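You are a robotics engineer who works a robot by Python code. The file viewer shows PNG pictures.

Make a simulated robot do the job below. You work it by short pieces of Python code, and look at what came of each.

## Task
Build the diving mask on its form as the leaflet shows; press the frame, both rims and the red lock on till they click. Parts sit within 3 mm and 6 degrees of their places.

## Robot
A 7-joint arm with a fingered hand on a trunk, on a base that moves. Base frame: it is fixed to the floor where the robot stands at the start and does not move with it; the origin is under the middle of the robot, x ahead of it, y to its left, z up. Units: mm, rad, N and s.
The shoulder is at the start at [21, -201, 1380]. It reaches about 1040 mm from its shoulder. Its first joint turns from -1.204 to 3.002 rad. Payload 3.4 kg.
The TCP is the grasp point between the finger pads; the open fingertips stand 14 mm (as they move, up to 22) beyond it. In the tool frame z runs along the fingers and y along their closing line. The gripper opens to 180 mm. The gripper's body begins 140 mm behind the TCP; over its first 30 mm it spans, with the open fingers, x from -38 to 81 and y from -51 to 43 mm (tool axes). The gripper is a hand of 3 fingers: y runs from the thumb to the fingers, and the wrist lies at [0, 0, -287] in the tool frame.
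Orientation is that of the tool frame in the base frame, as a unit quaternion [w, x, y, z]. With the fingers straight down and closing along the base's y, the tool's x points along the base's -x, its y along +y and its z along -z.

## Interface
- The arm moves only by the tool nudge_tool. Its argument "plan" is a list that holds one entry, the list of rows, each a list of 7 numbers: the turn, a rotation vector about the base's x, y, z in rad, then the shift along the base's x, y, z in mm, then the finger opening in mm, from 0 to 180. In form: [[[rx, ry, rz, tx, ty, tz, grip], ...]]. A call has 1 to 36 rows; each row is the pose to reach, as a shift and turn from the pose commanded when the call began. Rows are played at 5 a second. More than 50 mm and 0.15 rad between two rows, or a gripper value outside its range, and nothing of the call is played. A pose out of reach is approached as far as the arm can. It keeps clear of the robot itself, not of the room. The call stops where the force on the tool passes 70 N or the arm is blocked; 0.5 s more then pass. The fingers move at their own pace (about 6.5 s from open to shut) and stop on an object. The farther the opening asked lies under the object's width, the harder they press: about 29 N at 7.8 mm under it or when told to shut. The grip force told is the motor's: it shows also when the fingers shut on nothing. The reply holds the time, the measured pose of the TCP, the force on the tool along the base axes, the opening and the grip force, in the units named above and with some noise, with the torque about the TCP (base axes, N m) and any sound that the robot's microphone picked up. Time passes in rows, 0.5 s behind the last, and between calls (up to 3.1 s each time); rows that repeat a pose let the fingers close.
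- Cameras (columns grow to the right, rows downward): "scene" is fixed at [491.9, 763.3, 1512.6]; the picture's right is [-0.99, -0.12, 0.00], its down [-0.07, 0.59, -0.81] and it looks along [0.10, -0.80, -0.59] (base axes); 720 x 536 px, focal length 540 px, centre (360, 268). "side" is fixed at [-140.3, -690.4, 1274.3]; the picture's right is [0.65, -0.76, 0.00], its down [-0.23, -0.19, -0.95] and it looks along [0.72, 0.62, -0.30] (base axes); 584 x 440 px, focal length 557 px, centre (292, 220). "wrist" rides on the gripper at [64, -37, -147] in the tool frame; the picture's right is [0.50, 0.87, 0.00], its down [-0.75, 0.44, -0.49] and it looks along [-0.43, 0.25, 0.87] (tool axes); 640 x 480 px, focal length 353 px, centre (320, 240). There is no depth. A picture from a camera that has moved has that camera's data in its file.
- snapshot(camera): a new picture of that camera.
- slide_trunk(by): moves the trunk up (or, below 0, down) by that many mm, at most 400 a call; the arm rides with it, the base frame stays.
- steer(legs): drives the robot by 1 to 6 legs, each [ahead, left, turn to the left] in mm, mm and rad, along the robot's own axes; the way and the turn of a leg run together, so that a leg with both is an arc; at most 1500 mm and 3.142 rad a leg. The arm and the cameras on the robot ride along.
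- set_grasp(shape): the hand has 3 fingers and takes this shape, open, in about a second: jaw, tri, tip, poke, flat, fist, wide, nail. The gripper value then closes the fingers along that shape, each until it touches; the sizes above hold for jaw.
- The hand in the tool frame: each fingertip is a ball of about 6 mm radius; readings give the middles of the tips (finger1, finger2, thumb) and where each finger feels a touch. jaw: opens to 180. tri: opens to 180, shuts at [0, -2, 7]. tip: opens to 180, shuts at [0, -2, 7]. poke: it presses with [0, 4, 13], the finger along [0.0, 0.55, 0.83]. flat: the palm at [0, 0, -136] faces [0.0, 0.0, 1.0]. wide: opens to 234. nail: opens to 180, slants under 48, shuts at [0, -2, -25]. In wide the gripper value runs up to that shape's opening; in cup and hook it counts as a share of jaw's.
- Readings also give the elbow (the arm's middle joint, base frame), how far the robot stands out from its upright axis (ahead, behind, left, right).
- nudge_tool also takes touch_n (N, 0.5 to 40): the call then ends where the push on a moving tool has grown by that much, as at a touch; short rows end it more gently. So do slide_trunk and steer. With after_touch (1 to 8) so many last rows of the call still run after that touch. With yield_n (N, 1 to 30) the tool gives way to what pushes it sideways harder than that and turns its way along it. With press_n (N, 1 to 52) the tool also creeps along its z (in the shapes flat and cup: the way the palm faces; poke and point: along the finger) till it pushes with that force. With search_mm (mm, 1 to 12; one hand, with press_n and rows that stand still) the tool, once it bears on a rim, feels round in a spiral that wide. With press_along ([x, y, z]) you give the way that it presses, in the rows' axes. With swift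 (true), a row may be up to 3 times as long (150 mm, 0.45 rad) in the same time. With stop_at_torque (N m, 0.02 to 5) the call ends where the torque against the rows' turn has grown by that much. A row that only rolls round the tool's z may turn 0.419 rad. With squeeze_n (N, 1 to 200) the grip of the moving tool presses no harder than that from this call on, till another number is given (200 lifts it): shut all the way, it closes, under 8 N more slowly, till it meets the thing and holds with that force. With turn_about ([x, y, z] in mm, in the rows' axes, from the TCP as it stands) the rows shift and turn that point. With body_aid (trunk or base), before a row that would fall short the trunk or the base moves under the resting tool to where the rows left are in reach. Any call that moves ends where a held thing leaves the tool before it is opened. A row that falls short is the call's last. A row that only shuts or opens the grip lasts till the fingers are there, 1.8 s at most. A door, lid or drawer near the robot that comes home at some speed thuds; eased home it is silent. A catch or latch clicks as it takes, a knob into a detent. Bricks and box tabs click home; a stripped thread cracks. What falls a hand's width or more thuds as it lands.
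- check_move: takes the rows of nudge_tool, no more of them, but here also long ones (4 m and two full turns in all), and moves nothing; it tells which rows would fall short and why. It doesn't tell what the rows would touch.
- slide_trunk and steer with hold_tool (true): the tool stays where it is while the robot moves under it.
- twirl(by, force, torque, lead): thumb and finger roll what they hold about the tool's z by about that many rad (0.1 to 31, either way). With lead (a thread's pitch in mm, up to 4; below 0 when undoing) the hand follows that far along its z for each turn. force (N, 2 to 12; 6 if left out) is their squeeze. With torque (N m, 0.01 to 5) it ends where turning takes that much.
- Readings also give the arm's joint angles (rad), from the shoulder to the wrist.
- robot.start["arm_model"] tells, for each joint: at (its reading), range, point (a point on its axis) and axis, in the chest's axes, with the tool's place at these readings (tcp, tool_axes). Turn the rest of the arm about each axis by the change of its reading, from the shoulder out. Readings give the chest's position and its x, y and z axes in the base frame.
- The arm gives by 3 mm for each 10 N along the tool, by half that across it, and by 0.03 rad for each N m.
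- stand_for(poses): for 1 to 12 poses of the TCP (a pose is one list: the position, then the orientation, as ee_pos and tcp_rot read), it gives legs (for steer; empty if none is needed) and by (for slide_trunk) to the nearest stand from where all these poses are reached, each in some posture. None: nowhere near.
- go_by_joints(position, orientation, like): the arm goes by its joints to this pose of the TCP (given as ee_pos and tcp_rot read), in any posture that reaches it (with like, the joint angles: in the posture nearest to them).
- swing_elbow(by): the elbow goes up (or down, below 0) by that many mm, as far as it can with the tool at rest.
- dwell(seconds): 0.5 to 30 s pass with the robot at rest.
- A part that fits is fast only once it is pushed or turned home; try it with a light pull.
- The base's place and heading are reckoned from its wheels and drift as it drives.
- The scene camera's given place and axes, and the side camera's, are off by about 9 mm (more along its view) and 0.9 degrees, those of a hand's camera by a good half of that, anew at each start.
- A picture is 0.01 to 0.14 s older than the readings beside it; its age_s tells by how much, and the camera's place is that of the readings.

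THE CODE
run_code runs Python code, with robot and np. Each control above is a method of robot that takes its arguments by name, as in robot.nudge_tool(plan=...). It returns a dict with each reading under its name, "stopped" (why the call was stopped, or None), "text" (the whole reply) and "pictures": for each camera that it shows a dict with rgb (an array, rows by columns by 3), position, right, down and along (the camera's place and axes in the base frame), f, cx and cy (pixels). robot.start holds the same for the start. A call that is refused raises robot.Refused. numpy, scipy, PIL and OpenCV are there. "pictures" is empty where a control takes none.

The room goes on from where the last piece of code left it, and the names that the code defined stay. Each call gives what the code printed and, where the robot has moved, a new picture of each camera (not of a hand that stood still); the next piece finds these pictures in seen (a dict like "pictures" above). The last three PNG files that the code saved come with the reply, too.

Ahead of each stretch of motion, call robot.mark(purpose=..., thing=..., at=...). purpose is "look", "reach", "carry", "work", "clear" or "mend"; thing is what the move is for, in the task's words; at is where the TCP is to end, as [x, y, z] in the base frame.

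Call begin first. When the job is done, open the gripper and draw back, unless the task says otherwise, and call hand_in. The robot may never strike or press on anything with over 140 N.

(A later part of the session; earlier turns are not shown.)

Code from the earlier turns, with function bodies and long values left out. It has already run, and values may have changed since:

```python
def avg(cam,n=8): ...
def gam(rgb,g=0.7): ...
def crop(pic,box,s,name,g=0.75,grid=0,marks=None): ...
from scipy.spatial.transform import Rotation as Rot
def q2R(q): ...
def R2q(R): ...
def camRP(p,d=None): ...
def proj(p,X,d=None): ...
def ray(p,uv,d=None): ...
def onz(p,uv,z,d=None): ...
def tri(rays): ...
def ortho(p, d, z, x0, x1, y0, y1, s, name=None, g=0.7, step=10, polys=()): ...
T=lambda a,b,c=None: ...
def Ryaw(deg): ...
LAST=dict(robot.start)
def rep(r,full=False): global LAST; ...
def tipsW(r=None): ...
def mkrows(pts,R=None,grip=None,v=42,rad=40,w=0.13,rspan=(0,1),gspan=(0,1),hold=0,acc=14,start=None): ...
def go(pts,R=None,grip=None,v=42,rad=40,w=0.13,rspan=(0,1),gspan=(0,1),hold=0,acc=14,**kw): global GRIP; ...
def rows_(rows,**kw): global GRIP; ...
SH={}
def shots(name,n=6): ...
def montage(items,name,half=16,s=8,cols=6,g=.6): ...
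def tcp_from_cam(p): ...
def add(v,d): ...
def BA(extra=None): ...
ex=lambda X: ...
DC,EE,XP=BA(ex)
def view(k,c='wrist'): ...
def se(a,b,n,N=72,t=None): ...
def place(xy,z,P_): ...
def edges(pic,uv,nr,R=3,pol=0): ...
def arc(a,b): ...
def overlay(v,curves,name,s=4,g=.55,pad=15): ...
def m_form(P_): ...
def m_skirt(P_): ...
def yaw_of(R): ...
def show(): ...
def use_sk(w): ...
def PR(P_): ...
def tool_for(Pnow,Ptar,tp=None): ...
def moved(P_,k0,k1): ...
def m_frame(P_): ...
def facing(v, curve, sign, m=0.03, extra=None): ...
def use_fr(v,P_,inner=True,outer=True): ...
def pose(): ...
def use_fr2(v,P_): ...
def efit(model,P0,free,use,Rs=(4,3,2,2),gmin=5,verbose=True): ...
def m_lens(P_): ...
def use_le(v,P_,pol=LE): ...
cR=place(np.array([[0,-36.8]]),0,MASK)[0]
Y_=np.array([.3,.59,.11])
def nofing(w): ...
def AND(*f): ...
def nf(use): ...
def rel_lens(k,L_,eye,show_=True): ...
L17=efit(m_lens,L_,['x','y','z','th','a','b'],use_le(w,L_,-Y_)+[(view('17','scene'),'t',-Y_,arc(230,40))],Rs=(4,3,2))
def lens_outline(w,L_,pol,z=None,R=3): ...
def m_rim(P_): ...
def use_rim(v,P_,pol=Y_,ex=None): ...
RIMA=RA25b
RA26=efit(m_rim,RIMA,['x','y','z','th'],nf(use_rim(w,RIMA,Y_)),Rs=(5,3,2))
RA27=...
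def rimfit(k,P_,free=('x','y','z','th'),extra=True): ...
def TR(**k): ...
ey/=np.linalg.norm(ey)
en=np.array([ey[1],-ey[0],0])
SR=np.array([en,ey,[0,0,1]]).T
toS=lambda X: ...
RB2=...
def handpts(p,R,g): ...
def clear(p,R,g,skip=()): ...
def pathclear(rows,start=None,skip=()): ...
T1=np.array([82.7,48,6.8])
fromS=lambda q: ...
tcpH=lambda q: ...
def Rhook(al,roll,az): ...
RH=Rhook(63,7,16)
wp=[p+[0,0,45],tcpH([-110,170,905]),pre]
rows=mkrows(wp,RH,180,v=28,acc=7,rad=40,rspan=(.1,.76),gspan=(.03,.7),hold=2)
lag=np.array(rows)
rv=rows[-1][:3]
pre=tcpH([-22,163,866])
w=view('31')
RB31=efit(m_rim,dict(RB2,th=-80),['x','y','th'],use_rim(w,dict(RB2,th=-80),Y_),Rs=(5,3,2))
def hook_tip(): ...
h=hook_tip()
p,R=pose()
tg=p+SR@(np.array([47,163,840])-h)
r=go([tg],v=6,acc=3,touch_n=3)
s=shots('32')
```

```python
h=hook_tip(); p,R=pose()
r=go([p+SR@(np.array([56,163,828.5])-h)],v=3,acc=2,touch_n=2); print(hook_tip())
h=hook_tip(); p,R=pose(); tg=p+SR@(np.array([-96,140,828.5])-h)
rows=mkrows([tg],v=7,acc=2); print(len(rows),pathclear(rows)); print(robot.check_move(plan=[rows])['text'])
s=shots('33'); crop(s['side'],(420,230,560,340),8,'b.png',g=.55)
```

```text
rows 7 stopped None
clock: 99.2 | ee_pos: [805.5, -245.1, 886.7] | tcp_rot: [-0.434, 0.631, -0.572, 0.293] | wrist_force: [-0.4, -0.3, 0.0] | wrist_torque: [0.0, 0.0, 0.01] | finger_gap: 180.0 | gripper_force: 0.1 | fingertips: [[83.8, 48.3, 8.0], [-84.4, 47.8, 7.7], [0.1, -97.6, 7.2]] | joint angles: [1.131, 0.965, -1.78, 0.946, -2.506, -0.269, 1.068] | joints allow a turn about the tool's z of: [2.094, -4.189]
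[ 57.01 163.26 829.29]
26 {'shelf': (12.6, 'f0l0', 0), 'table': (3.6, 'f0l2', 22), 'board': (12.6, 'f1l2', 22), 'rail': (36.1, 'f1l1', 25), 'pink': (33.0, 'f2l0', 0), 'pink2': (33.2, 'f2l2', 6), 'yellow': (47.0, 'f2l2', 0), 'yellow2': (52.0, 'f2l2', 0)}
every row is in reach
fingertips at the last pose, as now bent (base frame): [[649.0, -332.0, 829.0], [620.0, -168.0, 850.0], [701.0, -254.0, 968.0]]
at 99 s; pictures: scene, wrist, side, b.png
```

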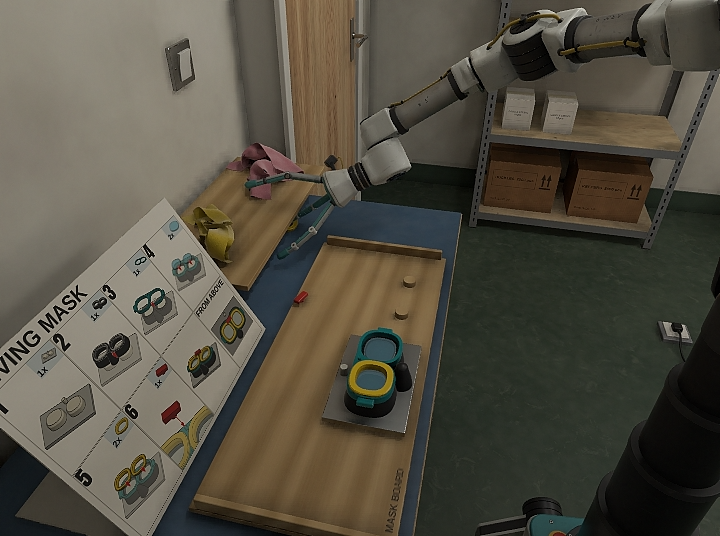

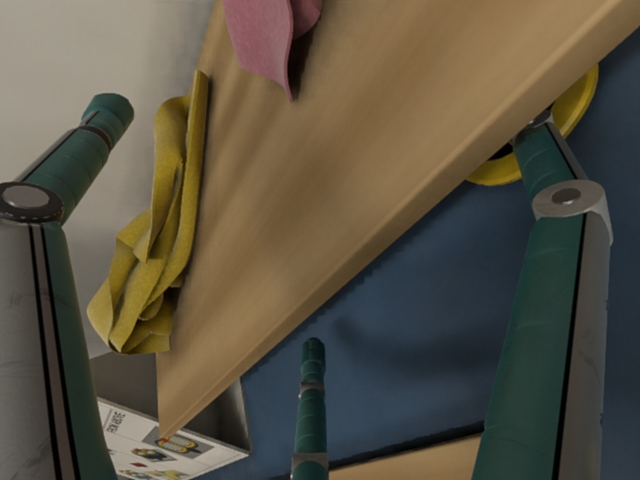

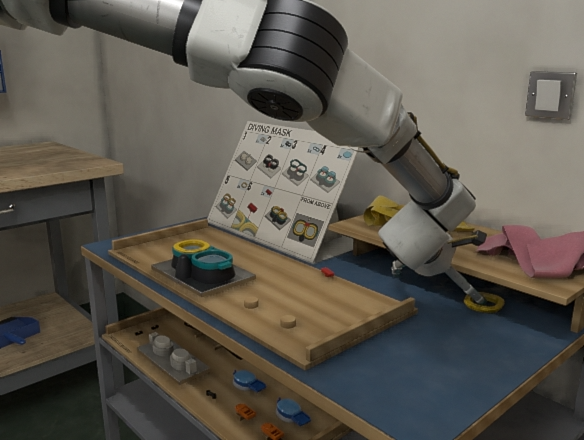

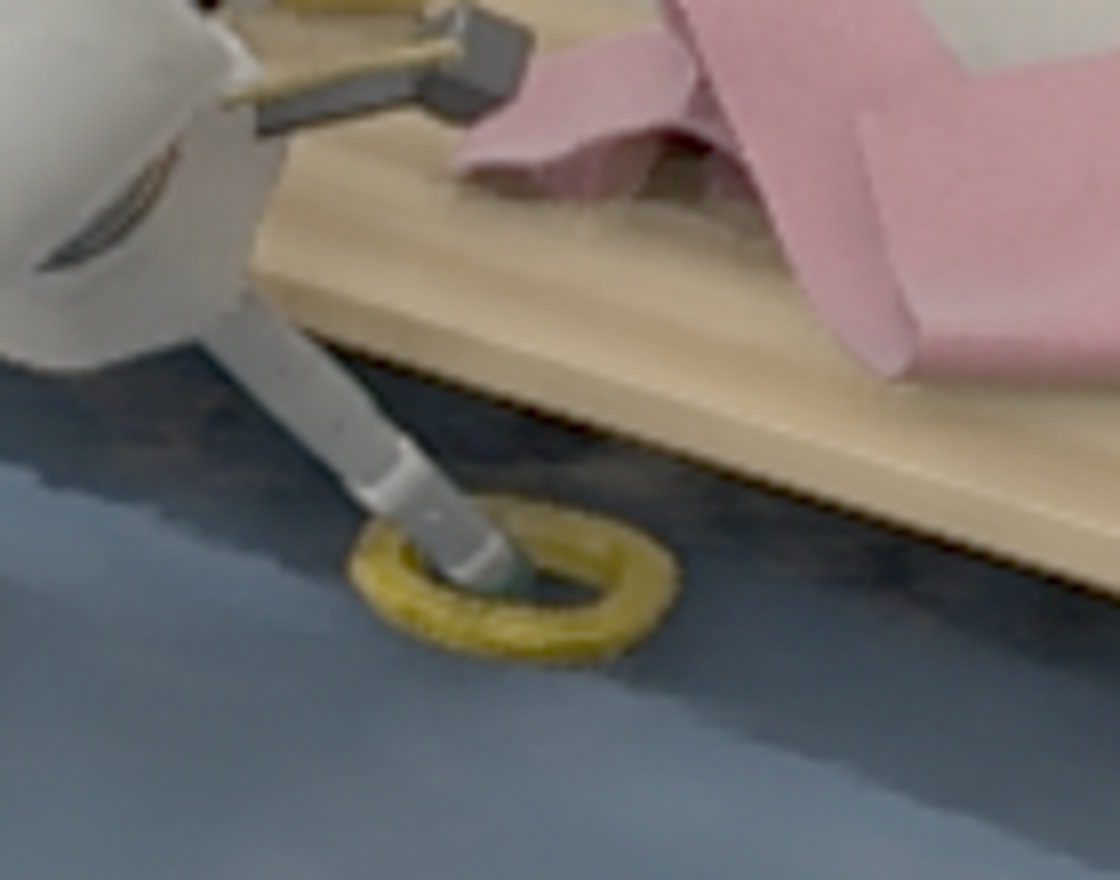

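```python
robot.mark(purpose='work',thing='second rim',at=tg.tolist())
r=go([tg],v=7,acc=2,touch_n=8); print(hook_tip(),r['elbow'])
s=shots('34'); crop(s['side'],(380,250,560,380),6,'b.png',g=.55)
```

```text
rows 26 stopped None
clock: 106.3 | ee_pos: [650.5, -252.6, 884.5] | tcp_rot: [-0.433, 0.632, -0.57, 0.297] | wrist_force: [1.0, -0.3, 1.4] | wrist_torque: [-0.15, -0.01, 0.04] | finger_gap: 179.7 | gripper_force: 0.0 | fingertips: [[82.9, 48.2, 7.5], [-84.4, 47.8, 7.7], [0.1, -97.6, 7.2]] | touch: [[82.4, 53.4, -5.0], -, -] | joint angles: [0.7, 1.309, -1.435, 1.381, -2.101, -0.291, 0.483] | joints allow a turn about the tool's z of: [2.618, -4.014]
[-96.84 140.09 829.48] [161.4, -357.4, 1282.5]
at 106 s; pictures: scene, wrist, side, b.png
```

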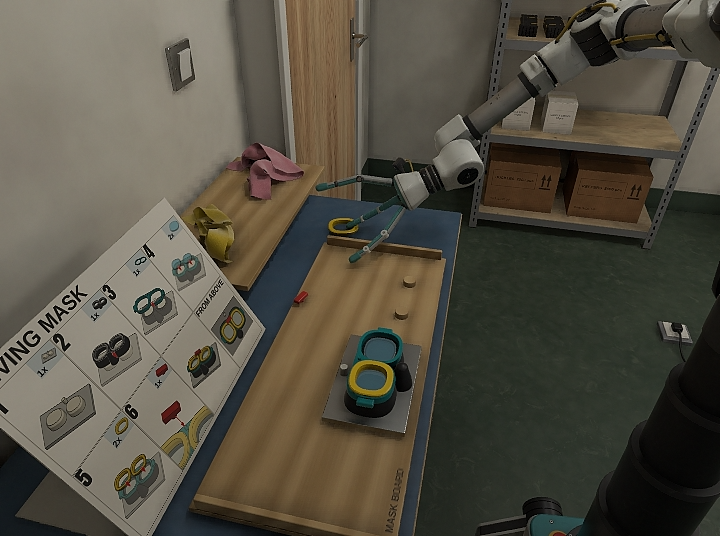

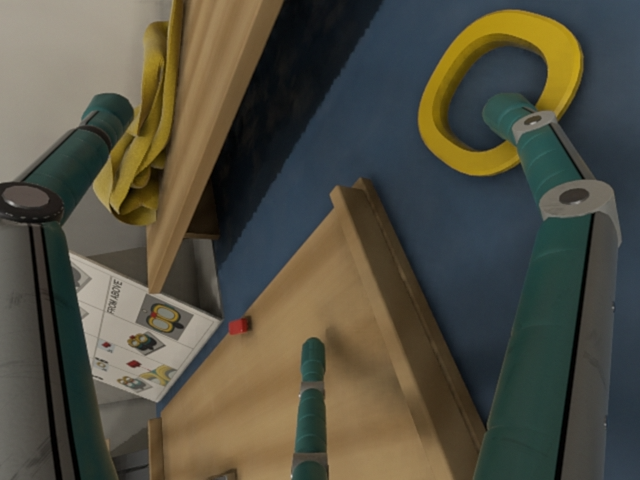

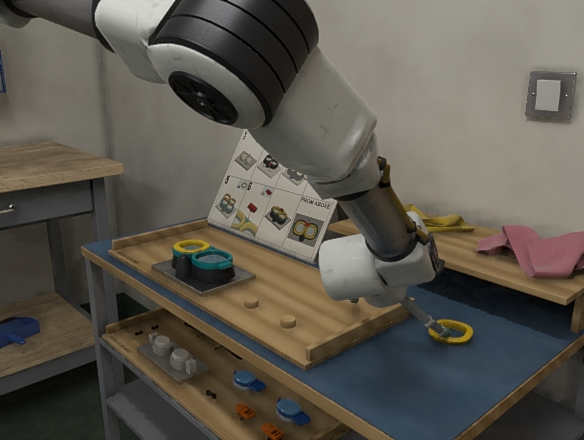

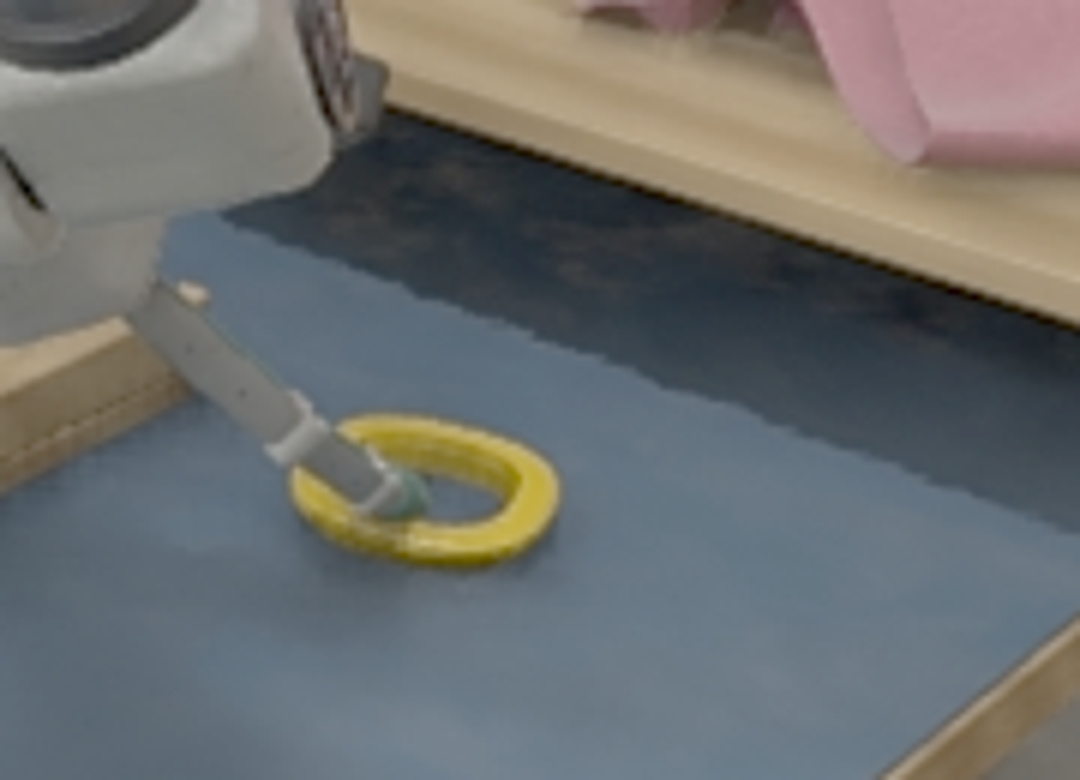

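```python
w=view('34'); c0=onz(w[0],(500,92),829.7,w[1]); print(c0)
for th in (-80,-35):
    P_=dict(RIMA,x=c0[0],y=c0[1],th=th)
    P_=efit(m_rim,P_,['x','y','th'],nf(use_rim(w,P_,Y_)),Rs=(9,6,4,3))
    P_=efit(m_rim,P_,['x','y','th','a','b'],nf(use_rim(w,P_,Y_)),Rs=(3,2))
    if th==-80: RB34=P_
print(toS([RB34['x'],RB34['y'],830]))
g=np.array([RB34['x'],RB34['y'],835.]); p,R=pose(); Rg=Ryaw(RB34['th']+120)
wp=[p+[0,0,55],g+[0,10,95],g+[0,0,32]]
rows=mkrows(wp,Rg,88,v=14,acc=4,rad=25,w=0.085,rspan=(.1,.8),gspan=(.1,.85),hold=2); print(len(rows),pathclear(rows)); print(clear(g,Rg,88))
print(robot.check_move(plan=[rows])['text'])
```

```text
[ 656.3  -335.46  829.7 ]
{'x': 663.67, 'y': -330.37, 'z': 829.73, 'th': -78.67} n 114 med 0.65
{'x': 663.85, 'y': -330.31, 'z': 829.73, 'th': -79.59, 'a': 35.27, 'b': 34.03} n 106 med 0.27
{'x': 657.08, 'y': -334.7, 'z': 829.73, 'th': -32.26} n 34 med 0.65
{'x': 657.46, 'y': -335.22, 'z': 829.73, 'th': -25.53, 'a': 36.13, 'b': 33.69} n 31 med 0.34
[-82.01 141.88 830.  ]
30 {'shelf': (29.6, 'f2l2', 18), 'table': (5.1, 'f0l2', 0), 'board': (13.2, 'f1l2', 0), 'rail': (27.9, 'f1l2', 27), 'pink': (51.9, 'f2l2', 13)}
{'shelf': (27.6, 'f2l0'), 'table': (2.3, 'f0l2'), 'board': (25.5, 'f1l2'), 'rail': (19.0, 'f1l1'), 'pink': (57.6, 'f2l0'), 'pink2': (119.0, 'body'), 'yellow': (174.3, 'f1l0'), 'yellow2': (215.5, 'f1l0'), 'lock': (210.4, 'f1l1'), 'mask': (353.5, 'f1l0'), 'leaflet': (999.0, 'f0l0')}
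every row is in reach
fingertips at the last pose, as now bent (base frame): [[569.0, -348.0, 860.0], [697.0, -240.0, 859.0], [726.0, -405.0, 860.0]]
at 106 s; pictures: scene, wrist, side
```

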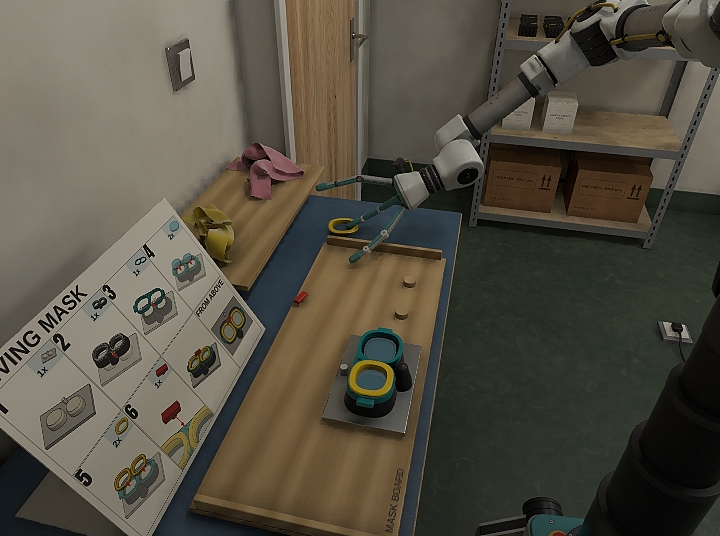

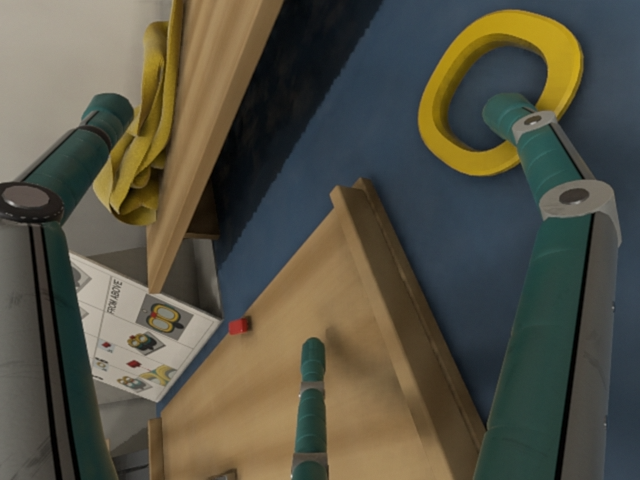

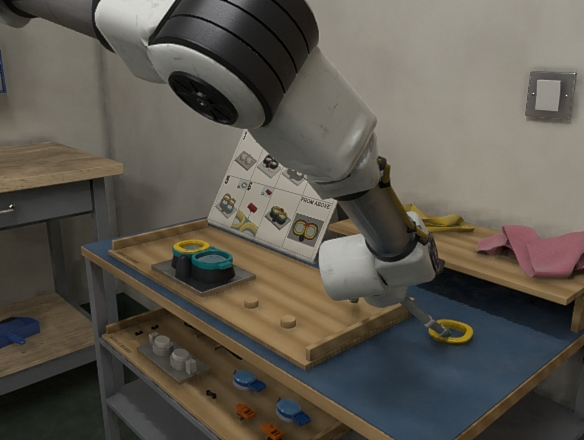

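```python
robot.mark(purpose='reach',thing='second rim',at=g.tolist())
wp=[p+[0,0,55],g+[-5,10,95],g+[0,0,36]]
r=go(wp,Rg,88,v=14,acc=4,rad=25,w=0.095,rspan=(.1,.8),gspan=(.08,.7),hold=2); show(); print(r['elbow'])
s=shots('35'); w=view('35')
RB35=efit(m_rim,RB34,['x','y','th','a','b'],nf(use_rim(w,RB34,Y_)),Rs=(7,5,3,2))
overlay(w,m_rim(RB35),'a.png',6)
```

```text
rows 27 stopped None
clock: 112.4 | ee_pos: [663.1, -330.9, 871.9] | tcp_rot: [0.0, -0.343, 0.939, 0.002] | wrist_force: [0.6, 0.1, 0.1] | mean force: [-0.16, -0.06, -0.22] | wrist_torque: [0.06, 0.01, 0.02] | finger_gap: 88.0 | gripper_force: 0.1 | fingertips: [[43.8, 25.3, 8.3], [-42.4, 24.6, 6.8], [0.4, -51.1, 5.8]] | joint angles: [0.956, 0.812, -0.789, 0.63, -2.058, 1.41, 0.569] | joints allow a turn about the tool's z of: [2.443, -3.491]
cam-tcp [ 662.89 -330.09  872.17] yaw 40.21 z-axis [-0.0017, 0.0032, -1.0]
[317.6, -257.6, 1235.6]
{'x': 658.67, 'y': -330.88, 'z': 829.73, 'th': -80.15, 'a': 35.85, 'b': 33.72} n 115 med 0.3
at 112 s; pictures: scene, wrist, side, a.png
```

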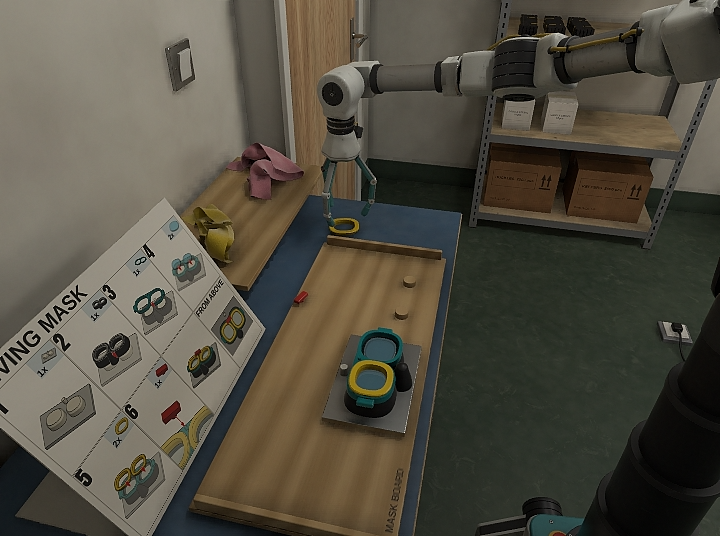

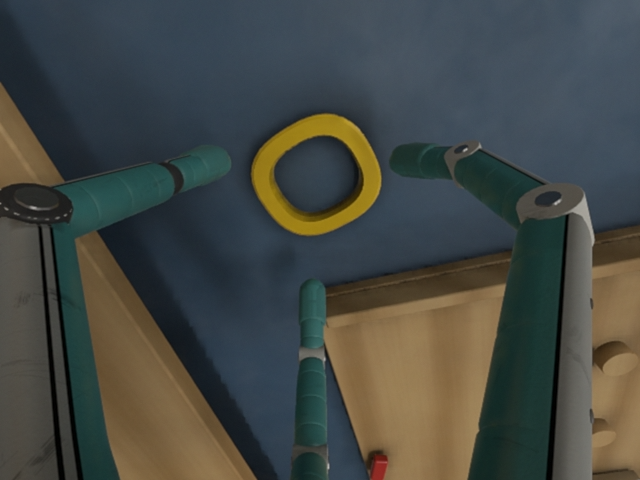

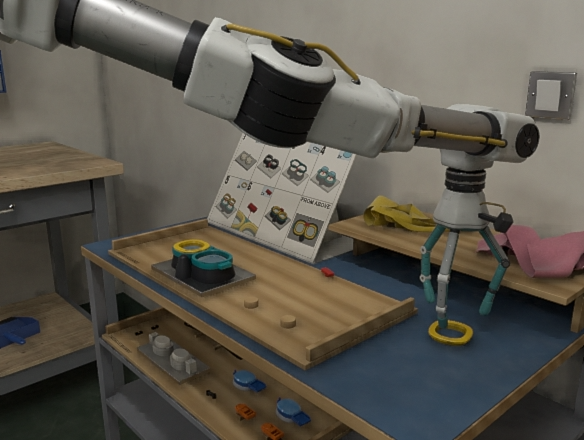

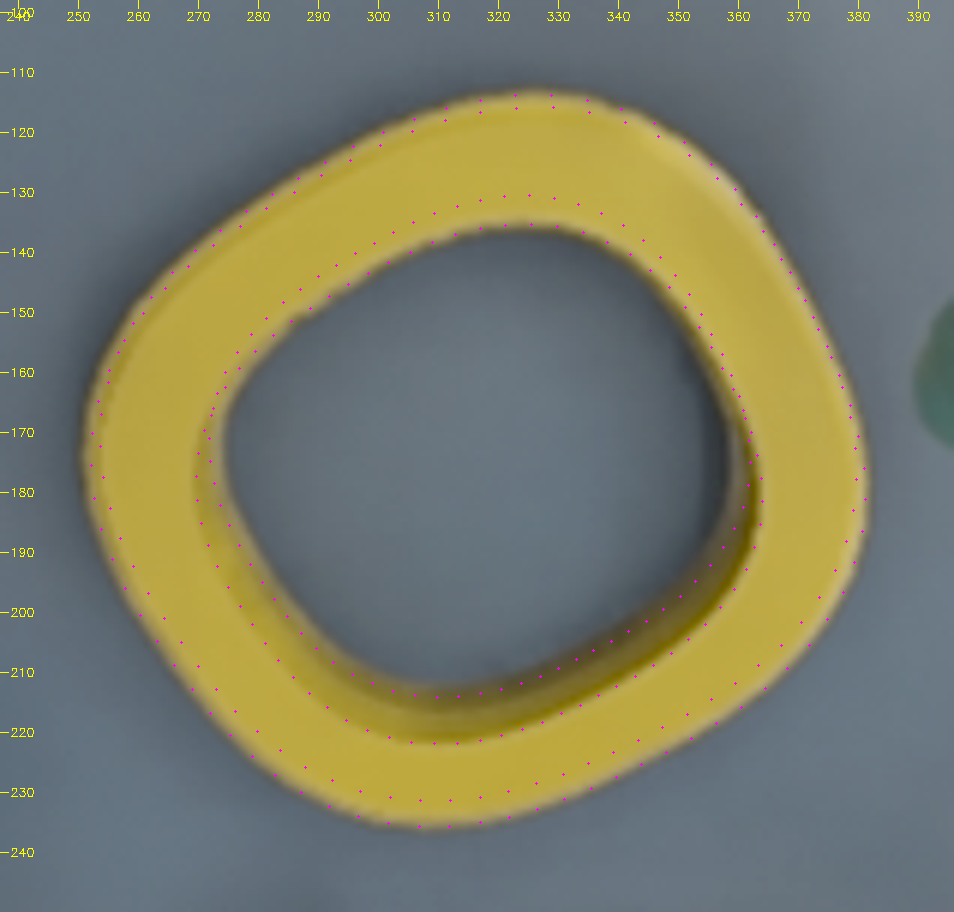

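```python
g=np.array([RB35['x'],RB35['y'],835.6])
go([g+[0,0,14],g],Ryaw(RB35['th']+120),grip=84,v=11,acc=4,hold=1); show()
r=rows_([[0,0,0,0,0,0,58]]*2,squeeze_n=8); show()
s=shots('36'); w=view('36')
RB36=efit(m_rim,RB35,['x','y','z','th'],nf(use_rim(w,RB35,Y_)),Rs=(5,3,2))
tar=dict(x=cR[0],y=cR[1],z=897,th=-6.0)
pt,Rt=tool_for(RB36,tar,tcp_from_cam(SH['36']['wrist'])); p,R=pose(); print(pt,yaw_of(Rt))
rows=mkrows([p+[-4,0,80],pt+[0,0,26],pt],Ryaw(yaw_of(Rt)),v=36,acc=8,rad=28,rspan=(.2,.85),hold=2); print(pathclear(rows)); print(robot.check_move(plan=[rows])['text'])
```

```text
rows 7 stopped None
clock: 113.9 | ee_pos: [660.6, -330.8, 834.2] | tcp_rot: [-0.002, -0.341, 0.94, -0.002] | wrist_force: [1.1, 0.9, 0.4] | wrist_torque: [0.02, 0.02, -0.02] | finger_gap: 84.8 | gripper_force: 0.0 | fingertips: [[41.7, 24.8, 8.3], [-42.0, 25.1, 7.6], [-0.1, -49.9, 6.3]] | touch: [[42.5, 27.0, 15.3], -, -] | joint angles: [0.934, 0.768, -0.792, 0.545, -2.063, 1.339, 0.541] | joints allow a turn about the tool's z of: [2.443, -3.491]
cam-tcp [ 660.23 -330.54  834.46] yaw 39.78 z-axis [-0.0027, -0.0041, -1.0]
stopped None
clock: 115.0 | ee_pos: [660.8, -330.9, 834.1] | tcp_rot: [-0.002, -0.341, 0.94, -0.002] | wrist_force: [0.2, 0.4, -0.1] | mean force: [-0.08, -0.29, 0.13] | wrist_torque: [0.02, 0.01, 0.0] | finger_gap: 67.2 | gripper_force: 8.4 | fingertips: [[35.1, 20.1, 7.5], [-33.9, 20.3, 7.1], [-0.3, -39.6, 6.7]] | touch: [[33.1, 17.7, 7.1], [-30.3, 17.9, 6.7], [-0.2, -35.4, 6.6]] | joint angles: [0.934, 0.768, -0.792, 0.543, -2.063, 1.337, 0.539] | joints allow a turn about the tool's z of: [2.443, -3.491]
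cam-tcp [ 660.44 -330.66  834.36] yaw 39.8 z-axis [-0.0022, -0.0043, -1.0]
{'x': 659.49, 'y': -329.47, 'z': 828.3, 'th': -78.5} n 91 med 0.32
[534.44 119.87 903.32] 112.21205698233277
{'shelf': (34.8, 'f2l0', 0), 'table': (5.5, 'f1l2', 0), 'board': (39.8, 'f1l2', 0), 'rail': (30.7, 'f1l1', 0), 'mask': (0.8, 'f0l2', 19)}
every row is in reach
fingertips at the last pose, as now bent (base frame): [[528.0, 79.0, 896.0], [502.0, 143.0, 896.0], [569.0, 134.0, 896.0]]
at 115 s; pictures: scene, wrist, side
```

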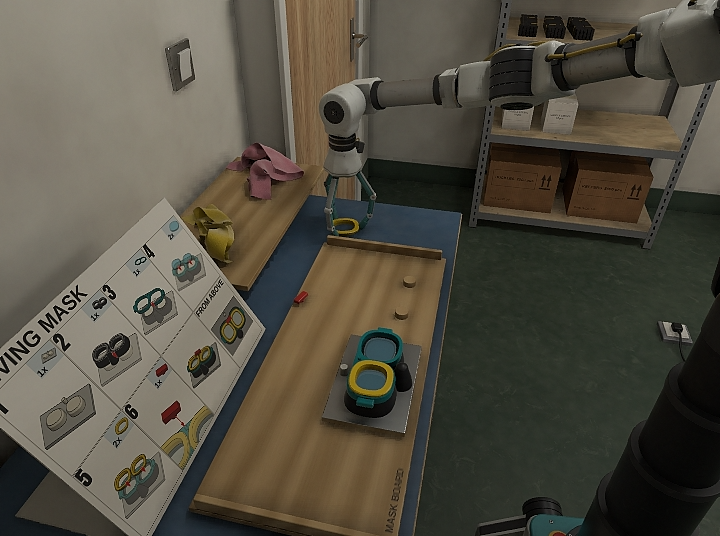

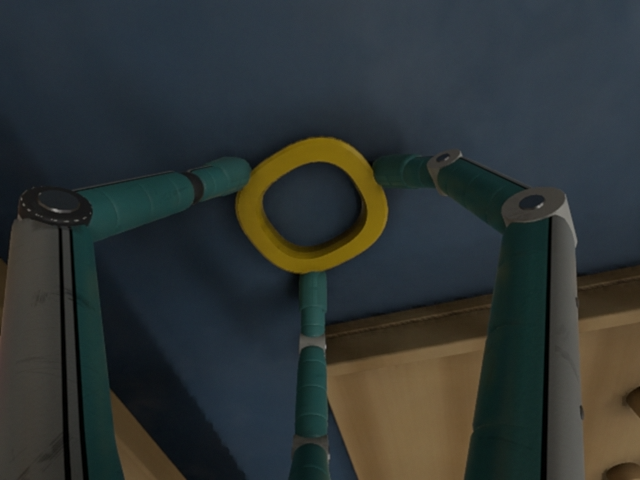

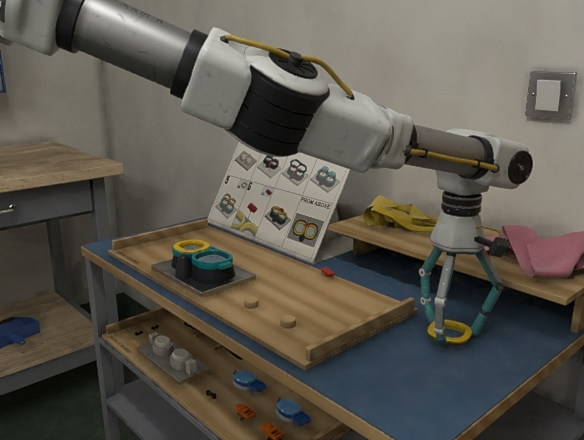

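```python
pt[2]=904
robot.mark(purpose='carry',thing='second rim',at=(pt-[0,0,9]).tolist())
go([p+[-4,0,80],pt+[0,0,26],pt],Ryaw(113),v=36,acc=7,rad=28,rspan=(.2,.85),hold=2); show()
s=shots('37'); w=view('37')
R_=moved(RB36,'36','37'); print({k:round(float(R_[k]),2) for k in('x','y','z','th','rx','ry')})
RB37=rimfit('37',R_,('x','y','th','a','b'),extra=False)
crop(s['wrist'],(100,60,440,320),4,'a.png',g=.6,grid=10)
```

```text
rows 23 stopped None
clock: 120.5 | ee_pos: [533.9, 119.0, 905.1] | tcp_rot: [-0.003, 0.833, -0.553, -0.002] | wrist_force: [-0.1, -0.7, 0.0] | mean force: [0.07, -0.09, -0.32] | wrist_torque: [0.02, 0.0, -0.01] | finger_gap: 67.2 | gripper_force: 8.2 | fingertips: [[35.1, 20.1, 7.5], [-33.9, 20.3, 7.1], [-0.8, -39.4, 7.1]] | touch: [[32.5, 18.3, 6.8], [-31.1, 16.0, 6.6], [0.3, -35.6, 6.5]] | joint angles: [0.887, 0.585, -1.087, 1.658, -2.122, 1.662, 0.513] | joints allow a turn about the tool's z of: [2.793, -3.665]
cam-tcp [533.44 119.16 904.82] yaw 112.84 z-axis [0.0006, 0.0081, -1.0]
{'x': 531.89, 'y': 119.12, 'z': 898.22, 'th': -5.36, 'rx': 0.68, 'ry': 0.09}
{'x': 532.93, 'y': 118.27, 'z': 898.22, 'th': -3.95, 'a': 34.76, 'b': 32.86} n 99 med 0.27
at 121 s; pictures: scene, wrist, side, a.png
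```

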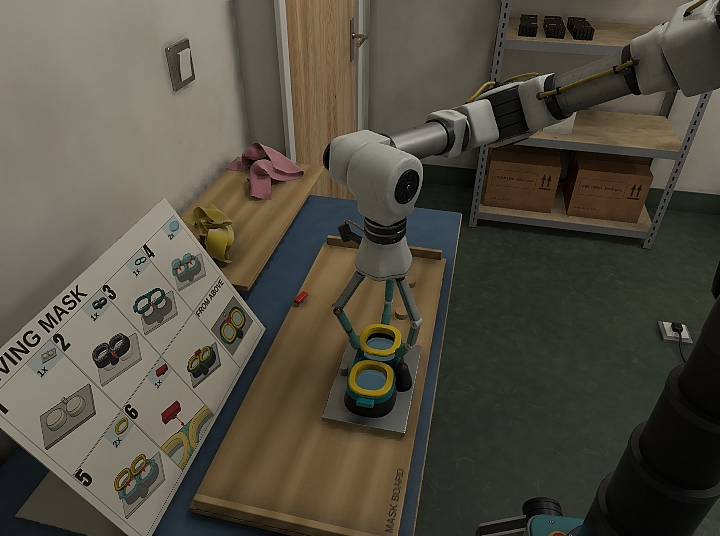

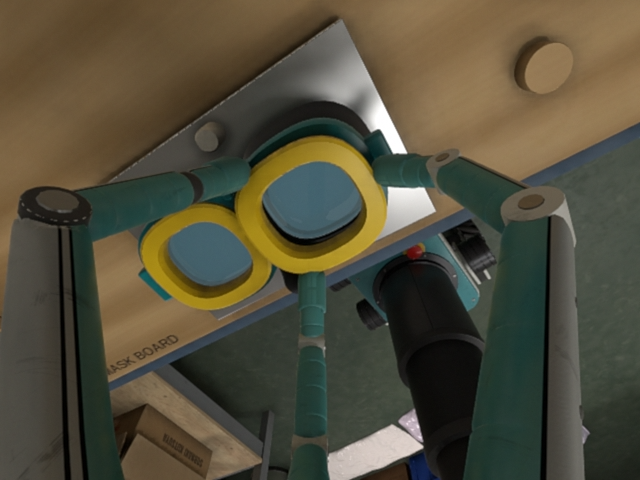

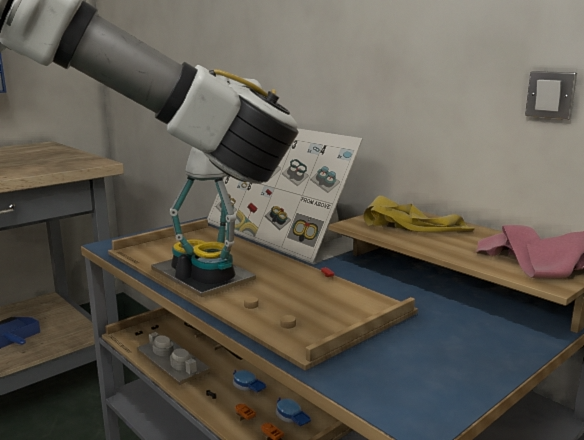

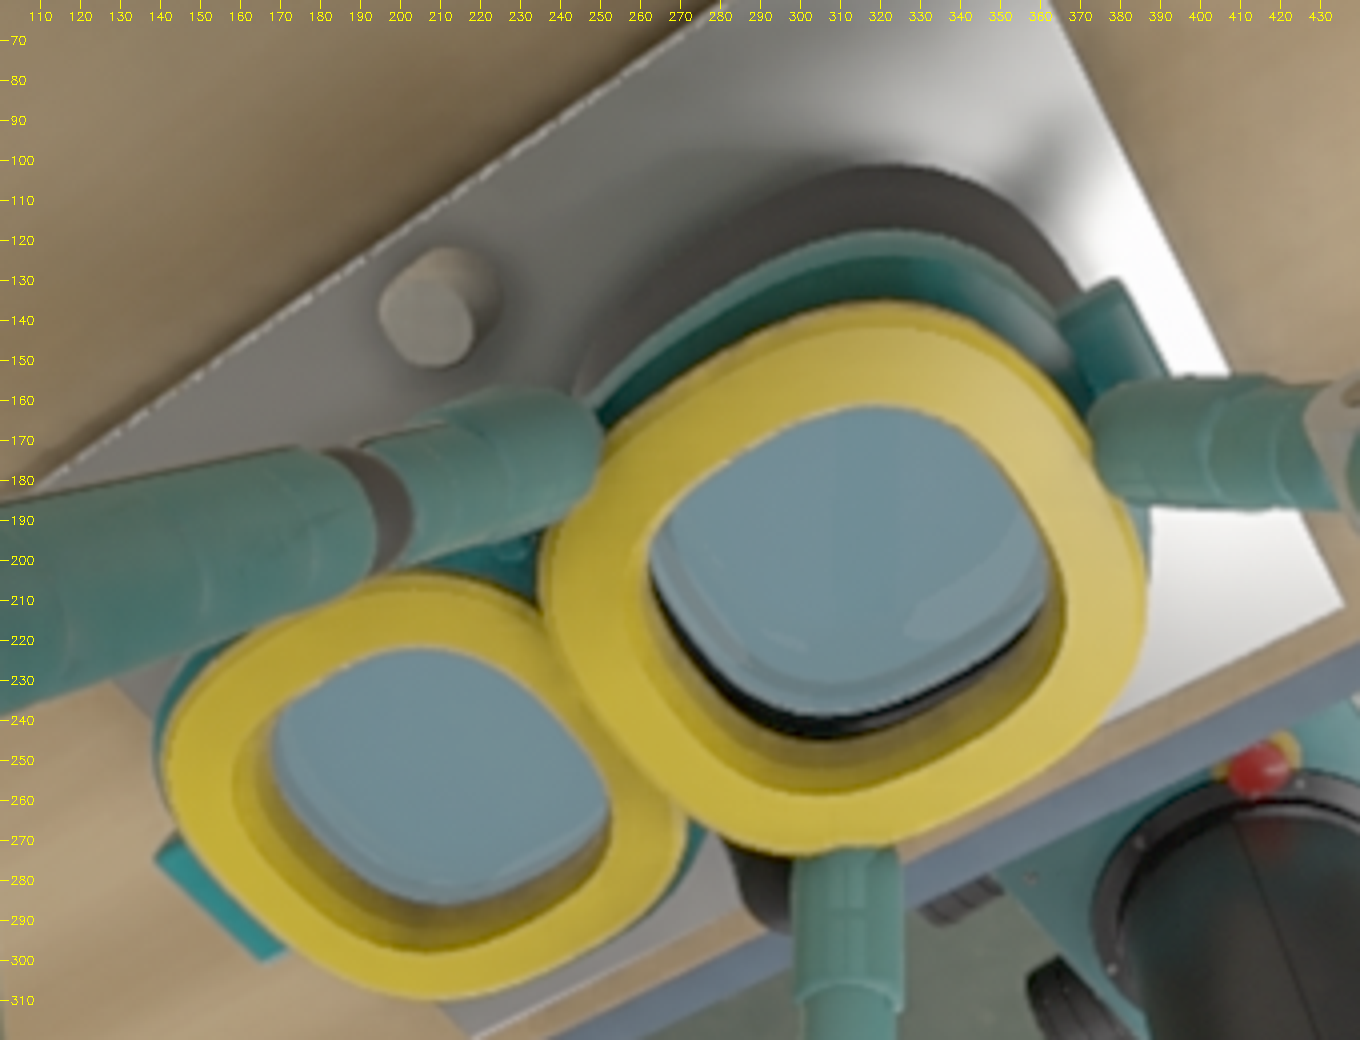

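```python
notB=lambda t,uv: uv[:,0]<215+(uv[:,1]-200)*0.62
RAx=dict(RIMA,x=541,y=192.6,z=886.7,th=-6,a=35.7,b=33.7); RBx=dict(RAx,x=532.5,y=119,z=898.6,rx=0.5)
for pol in (Y_,np.array([1,.3,0])):
    A1=efit(m_rim,RAx,['x','y','z','th'],nf(use_rim(w,RAx,pol,notB)),Rs=(4,3,2))
    B1=efit(m_rim,RBx,['x','y','z','th'],nf(use_rim(w,RBx,pol,lambda t,uv:~((uv[:,0]<272)&(uv[:,1]>210)&(uv[:,1]-210>(uv[:,0]-250)*1.6)))),Rs=(4,3,2))
    print('corr',A1['x']-7.69-B1['x'],A1['y']-73.2-B1['y'],B1['z']-A1['z'])
LR=efit(m_lens,dict(L17,x=533.5,y=119.5,th=-6,z=873.7),['x','y'],[(w,'t',-Y_,arc(95,215))],Rs=(4,3,2))
for n,uv in (('pA',(340,18.3)),('pB',(436.3,211.3)),('peg',(206.7,140.3))): print(n,onz(w[0],uv,XP[n][2],w[1])-XP[n])
vv=view('37','scene'); A2=efit(m_rim,RAx,['x','y','th'],use_rim(vv,RAx,np.array([1,.3,0]),arc(-50,230)),Rs=(3,2)); B2=efit(m_rim,RBx,['x','y','th'],use_rim(vv,RBx,np.array([1,.3,0])),Rs=(3,2)); print('scene corr',A2['x']-7.69-B2['x'],A2['y']-73.2-B2['y'])
overlay(w,list(m_rim(A1).values())+list(m_rim(B1).values()),'a.png',4.5)
```

```text
{'x': 539.91, 'y': 192.06, 'z': 885.51, 'th': -5.3} n 55 med 0.11
{'x': 531.21, 'y': 119.62, 'z': 893.5, 'th': -2.72} n 87 med 0.3
corr 1.001253788249528 -0.7615231475655548 7.992226961893039
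{'x': 539.93, 'y': 192.04, 'z': 885.57, 'th': -5.09} n 60 med 0.14
{'x': 531.19, 'y': 119.67, 'z': 893.35, 'th': -2.32} n 89 med 0.35
corr 1.0487966009077354 -0.8373340806168414 7.78488721474298
{'x': 532.31, 'y': 118.93, 'z': 873.7, 'th': -6.0} n 25 med 0.09
pA [-0.33  1.02  0.  ]
pB [-0.89  0.    0.  ]
peg [-0.55 -0.02  0.  ]
{'x': 540.92, 'y': 191.66, 'z': 886.7, 'th': -7.89} n 109 med 0.26
{'x': 533.38, 'y': 118.13, 'z': 898.6, 'th': -2.35} n 126 med 0.31
scene corr -0.1553757099654831 0.3226827183963934
at 121 s; pictures: a.png
```

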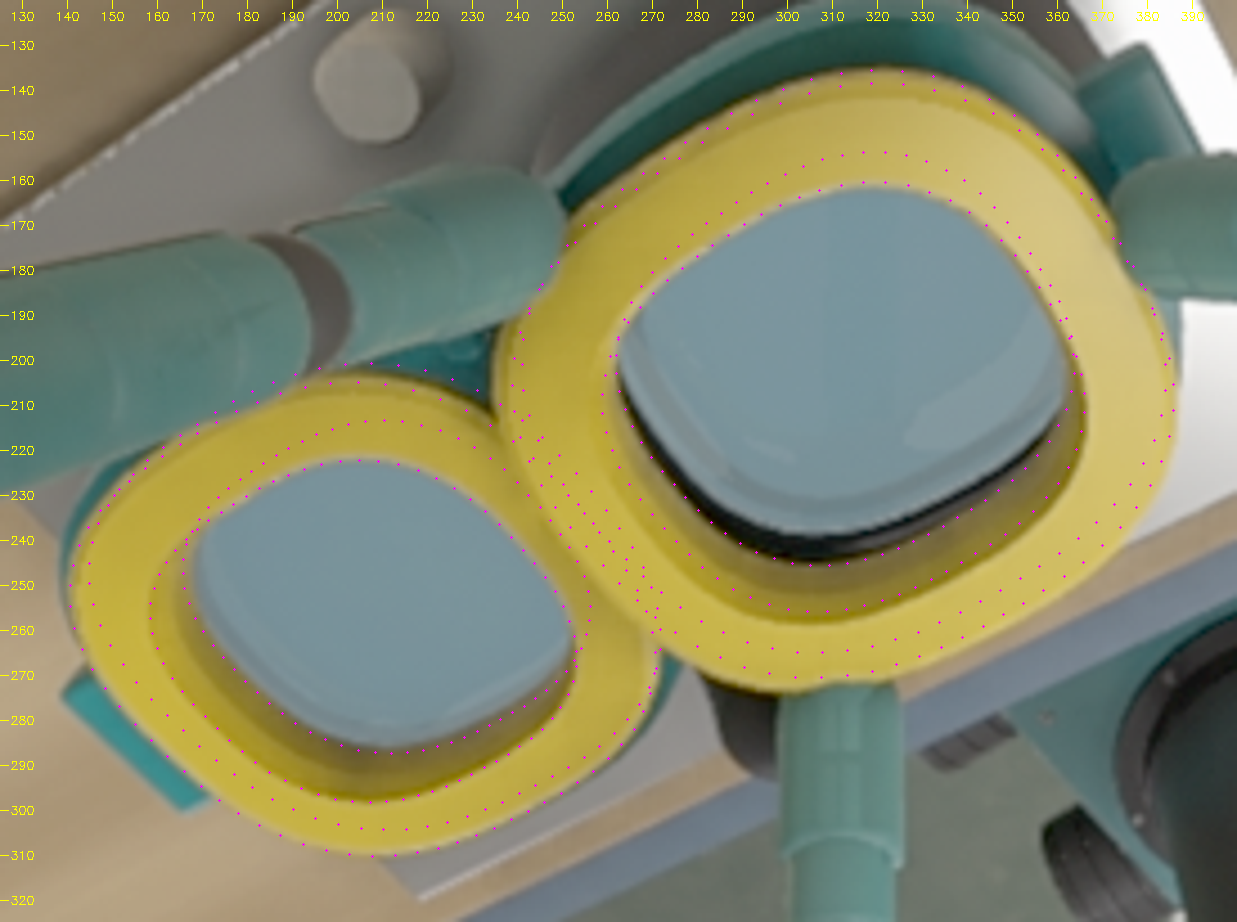

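```python
def m_rim(P_):
    return {'ot':place(se(P_['a'],P_['b'],P_['n']),-1.5,P_),'ob':place(se(P_['a'],P_['b'],P_['n']),-P_['T'],P_),
            'it':place(se(P_['a']-P_['w'],P_['b']-P_['w'],P_['n']),-0.5,P_),'ib':place(se(P_['a']-P_.get('w2',11),P_['b']-P_.get('w2',11),P_['n']),-P_['H'],P_)}
RAx.update(T=4,w2=11,w=10); RBx.update(T=4,w2=11,w=10)
nb=lambda t,uv:~((uv[:,0]<272)&(uv[:,1]>210)&(uv[:,1]-210>(uv[:,0]-250)*1.6))
B1=efit(m_rim,RBx,['x','y','th','a','b','w','w2'],nf(use_rim(w,RBx,Y_,nb)),Rs=(5,4,3,2))
A1=efit(m_rim,dict(RAx,a=B1['a'],b=B1['b'],w=B1['w'],w2=B1['w2']),['x','y','th'],nf(use_rim(w,RAx,Y_,notB)),Rs=(4,3,2))
print('corr',A1['x']-7.69-B1['x'],A1['y']-73.2-B1['y'])
for k,P_ in (('35',RB35),('36',RB36),('26',RA26),('27',RA27)):
    efit(m_rim,dict(P_,T=4,w2=11,w=10),['x','y','th','a','b','w','w2'],nf(use_rim(view(k),P_,Y_)),Rs=(4,3,2)); print(k,yaw_of(tcp_from_cam(SH[k]['wrist'])[1]))
overlay(w,list(m_rim(A1).values())+list(m_rim(B1).values()),'a.png',4.5)
```

```text
{'x': 532.56, 'y': 118.7, 'z': 898.6, 'th': -4.56, 'a': 36.44, 'b': 34.23, 'w': 10.46, 'w2': 11.37} n 104 med 0.17
{'x': 540.56, 'y': 190.81, 'z': 886.7, 'th': -5.13} n 54 med 0.33
corr 0.3066757486056986 -1.0916245826525994
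{'x': 658.7, 'y': -331.05, 'z': 829.73, 'th': -79.83, 'a': 36.11, 'b': 34.05, 'w': 10.08, 'w2': 11.17} n 124 med 0.1
35 40.28657464518612
{'x': 659.42, 'y': -329.59, 'z': 828.3, 'th': -78.24, 'a': 36.07, 'b': 34.12, 'w': 9.91, 'w2': 11.14} n 106 med 0.16
36 39.71634302610393
{'x': 613.64, 'y': -337.27, 'z': 829.76, 'th': -25.07, 'a': 35.65, 'b': 33.88, 'w': 9.63, 'w2': 11.15} n 114 med 0.13
26 33.79999545600686
{'x': 538.79, 'y': 193.39, 'z': 897.09, 'th': -6.05, 'a': 35.81, 'b': 34.0, 'w': 9.86, 'w2': 11.19} n 102 med 0.18
27 53.130088791730294
at 121 s; pictures: a.png
```

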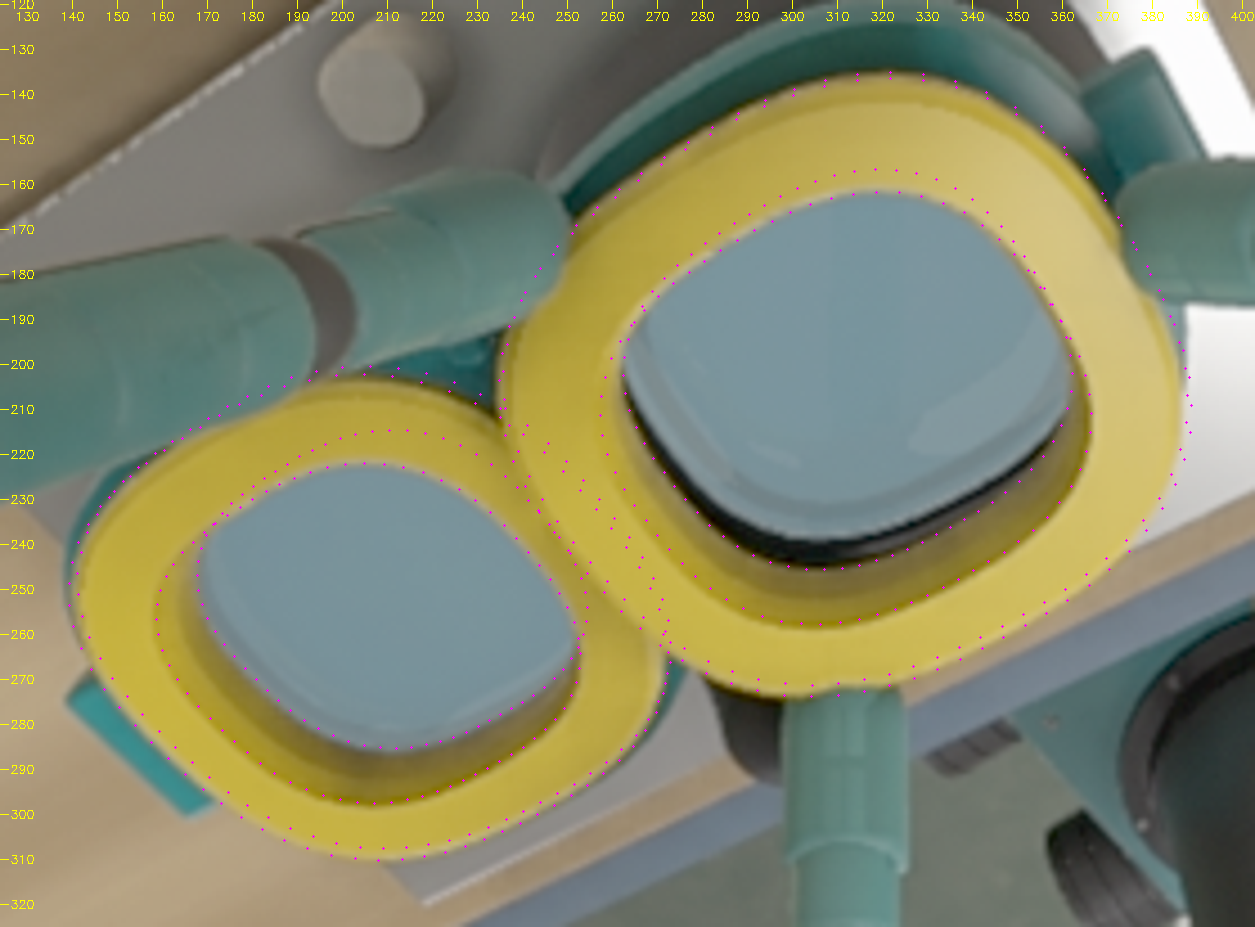

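```python
r=rows_([[-0.003,0,-0.012,0,0.1,-1.5,58]]+[[-0.005,0,-0.02,0,0.2,-d,58] for d in (3,4.5,6,7.5,9,10.5,11.5,12.5,13.5,14.5,15.5)],touch_n=4); show()
s=shots('38'); w=view('38')
B2=efit(m_rim,moved(B1,'37','38'),['x','y','th'],nf(use_rim(w,RBx,Y_,nb)),Rs=(4,3,2))
A2=efit(m_rim,A1,['x','y','th'],nf(use_rim(w,RAx,Y_,notB)),Rs=(4,3,2)); print('corr',A2['x']-7.69-B2['x'],A2['y']-73.2-B2['y'])
crop(s['scene'],(330,315,420,420),10,'b.png',g=.5,grid=10); crop(s['side'],(160,220,250,290),12,'c.png',g=.5,grid=10)
```

```text
stopped stopped in row 9: the force on the tool changed by as much as was asked; the commanded pose now lies on the row's line, as far along as the tool got
clock: 122.8 | ee_pos: [532.2, 119.9, 895.9] | tcp_rot: [0.0, 0.828, -0.561, 0.001] | wrist_force: [0.4, -1.4, 1.0] | wrist_torque: [-0.02, -0.03, -0.02] | finger_gap: 67.5 | gripper_force: 7.4 | fingertips: [[35.1, 20.1, 7.5], [-33.9, 20.3, 7.1], [-0.8, -39.4, 7.1]] | touch: [[32.7, 18.1, 7.7], [-31.0, 16.2, 6.9], [-0.1, -37.2, 8.3]] | joint angles: [0.878, 0.579, -1.094, 1.648, -2.138, 1.653, 0.531] | joints allow a turn about the tool's z of: [2.793, -3.665] | stopped in row 9: the force on the tool changed by as much as was asked; the commanded pose now lies on the row's line, as far along as the tool got
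cam-tcp [532.69 119.85 895.25] yaw 111.76 z-axis [0.0015, -0.0007, -1.0]
{'x': 532.89, 'y': 119.2, 'z': 888.68, 'th': -5.81} n 73 med 0.34
{'x': 541.47, 'y': 190.57, 'z': 886.7, 'th': -0.51} n 71 med 0.53
corr 0.8865351605402338 -1.8349425408021176
at 123 s; pictures: scene, wrist, side, b.png, c.png
```

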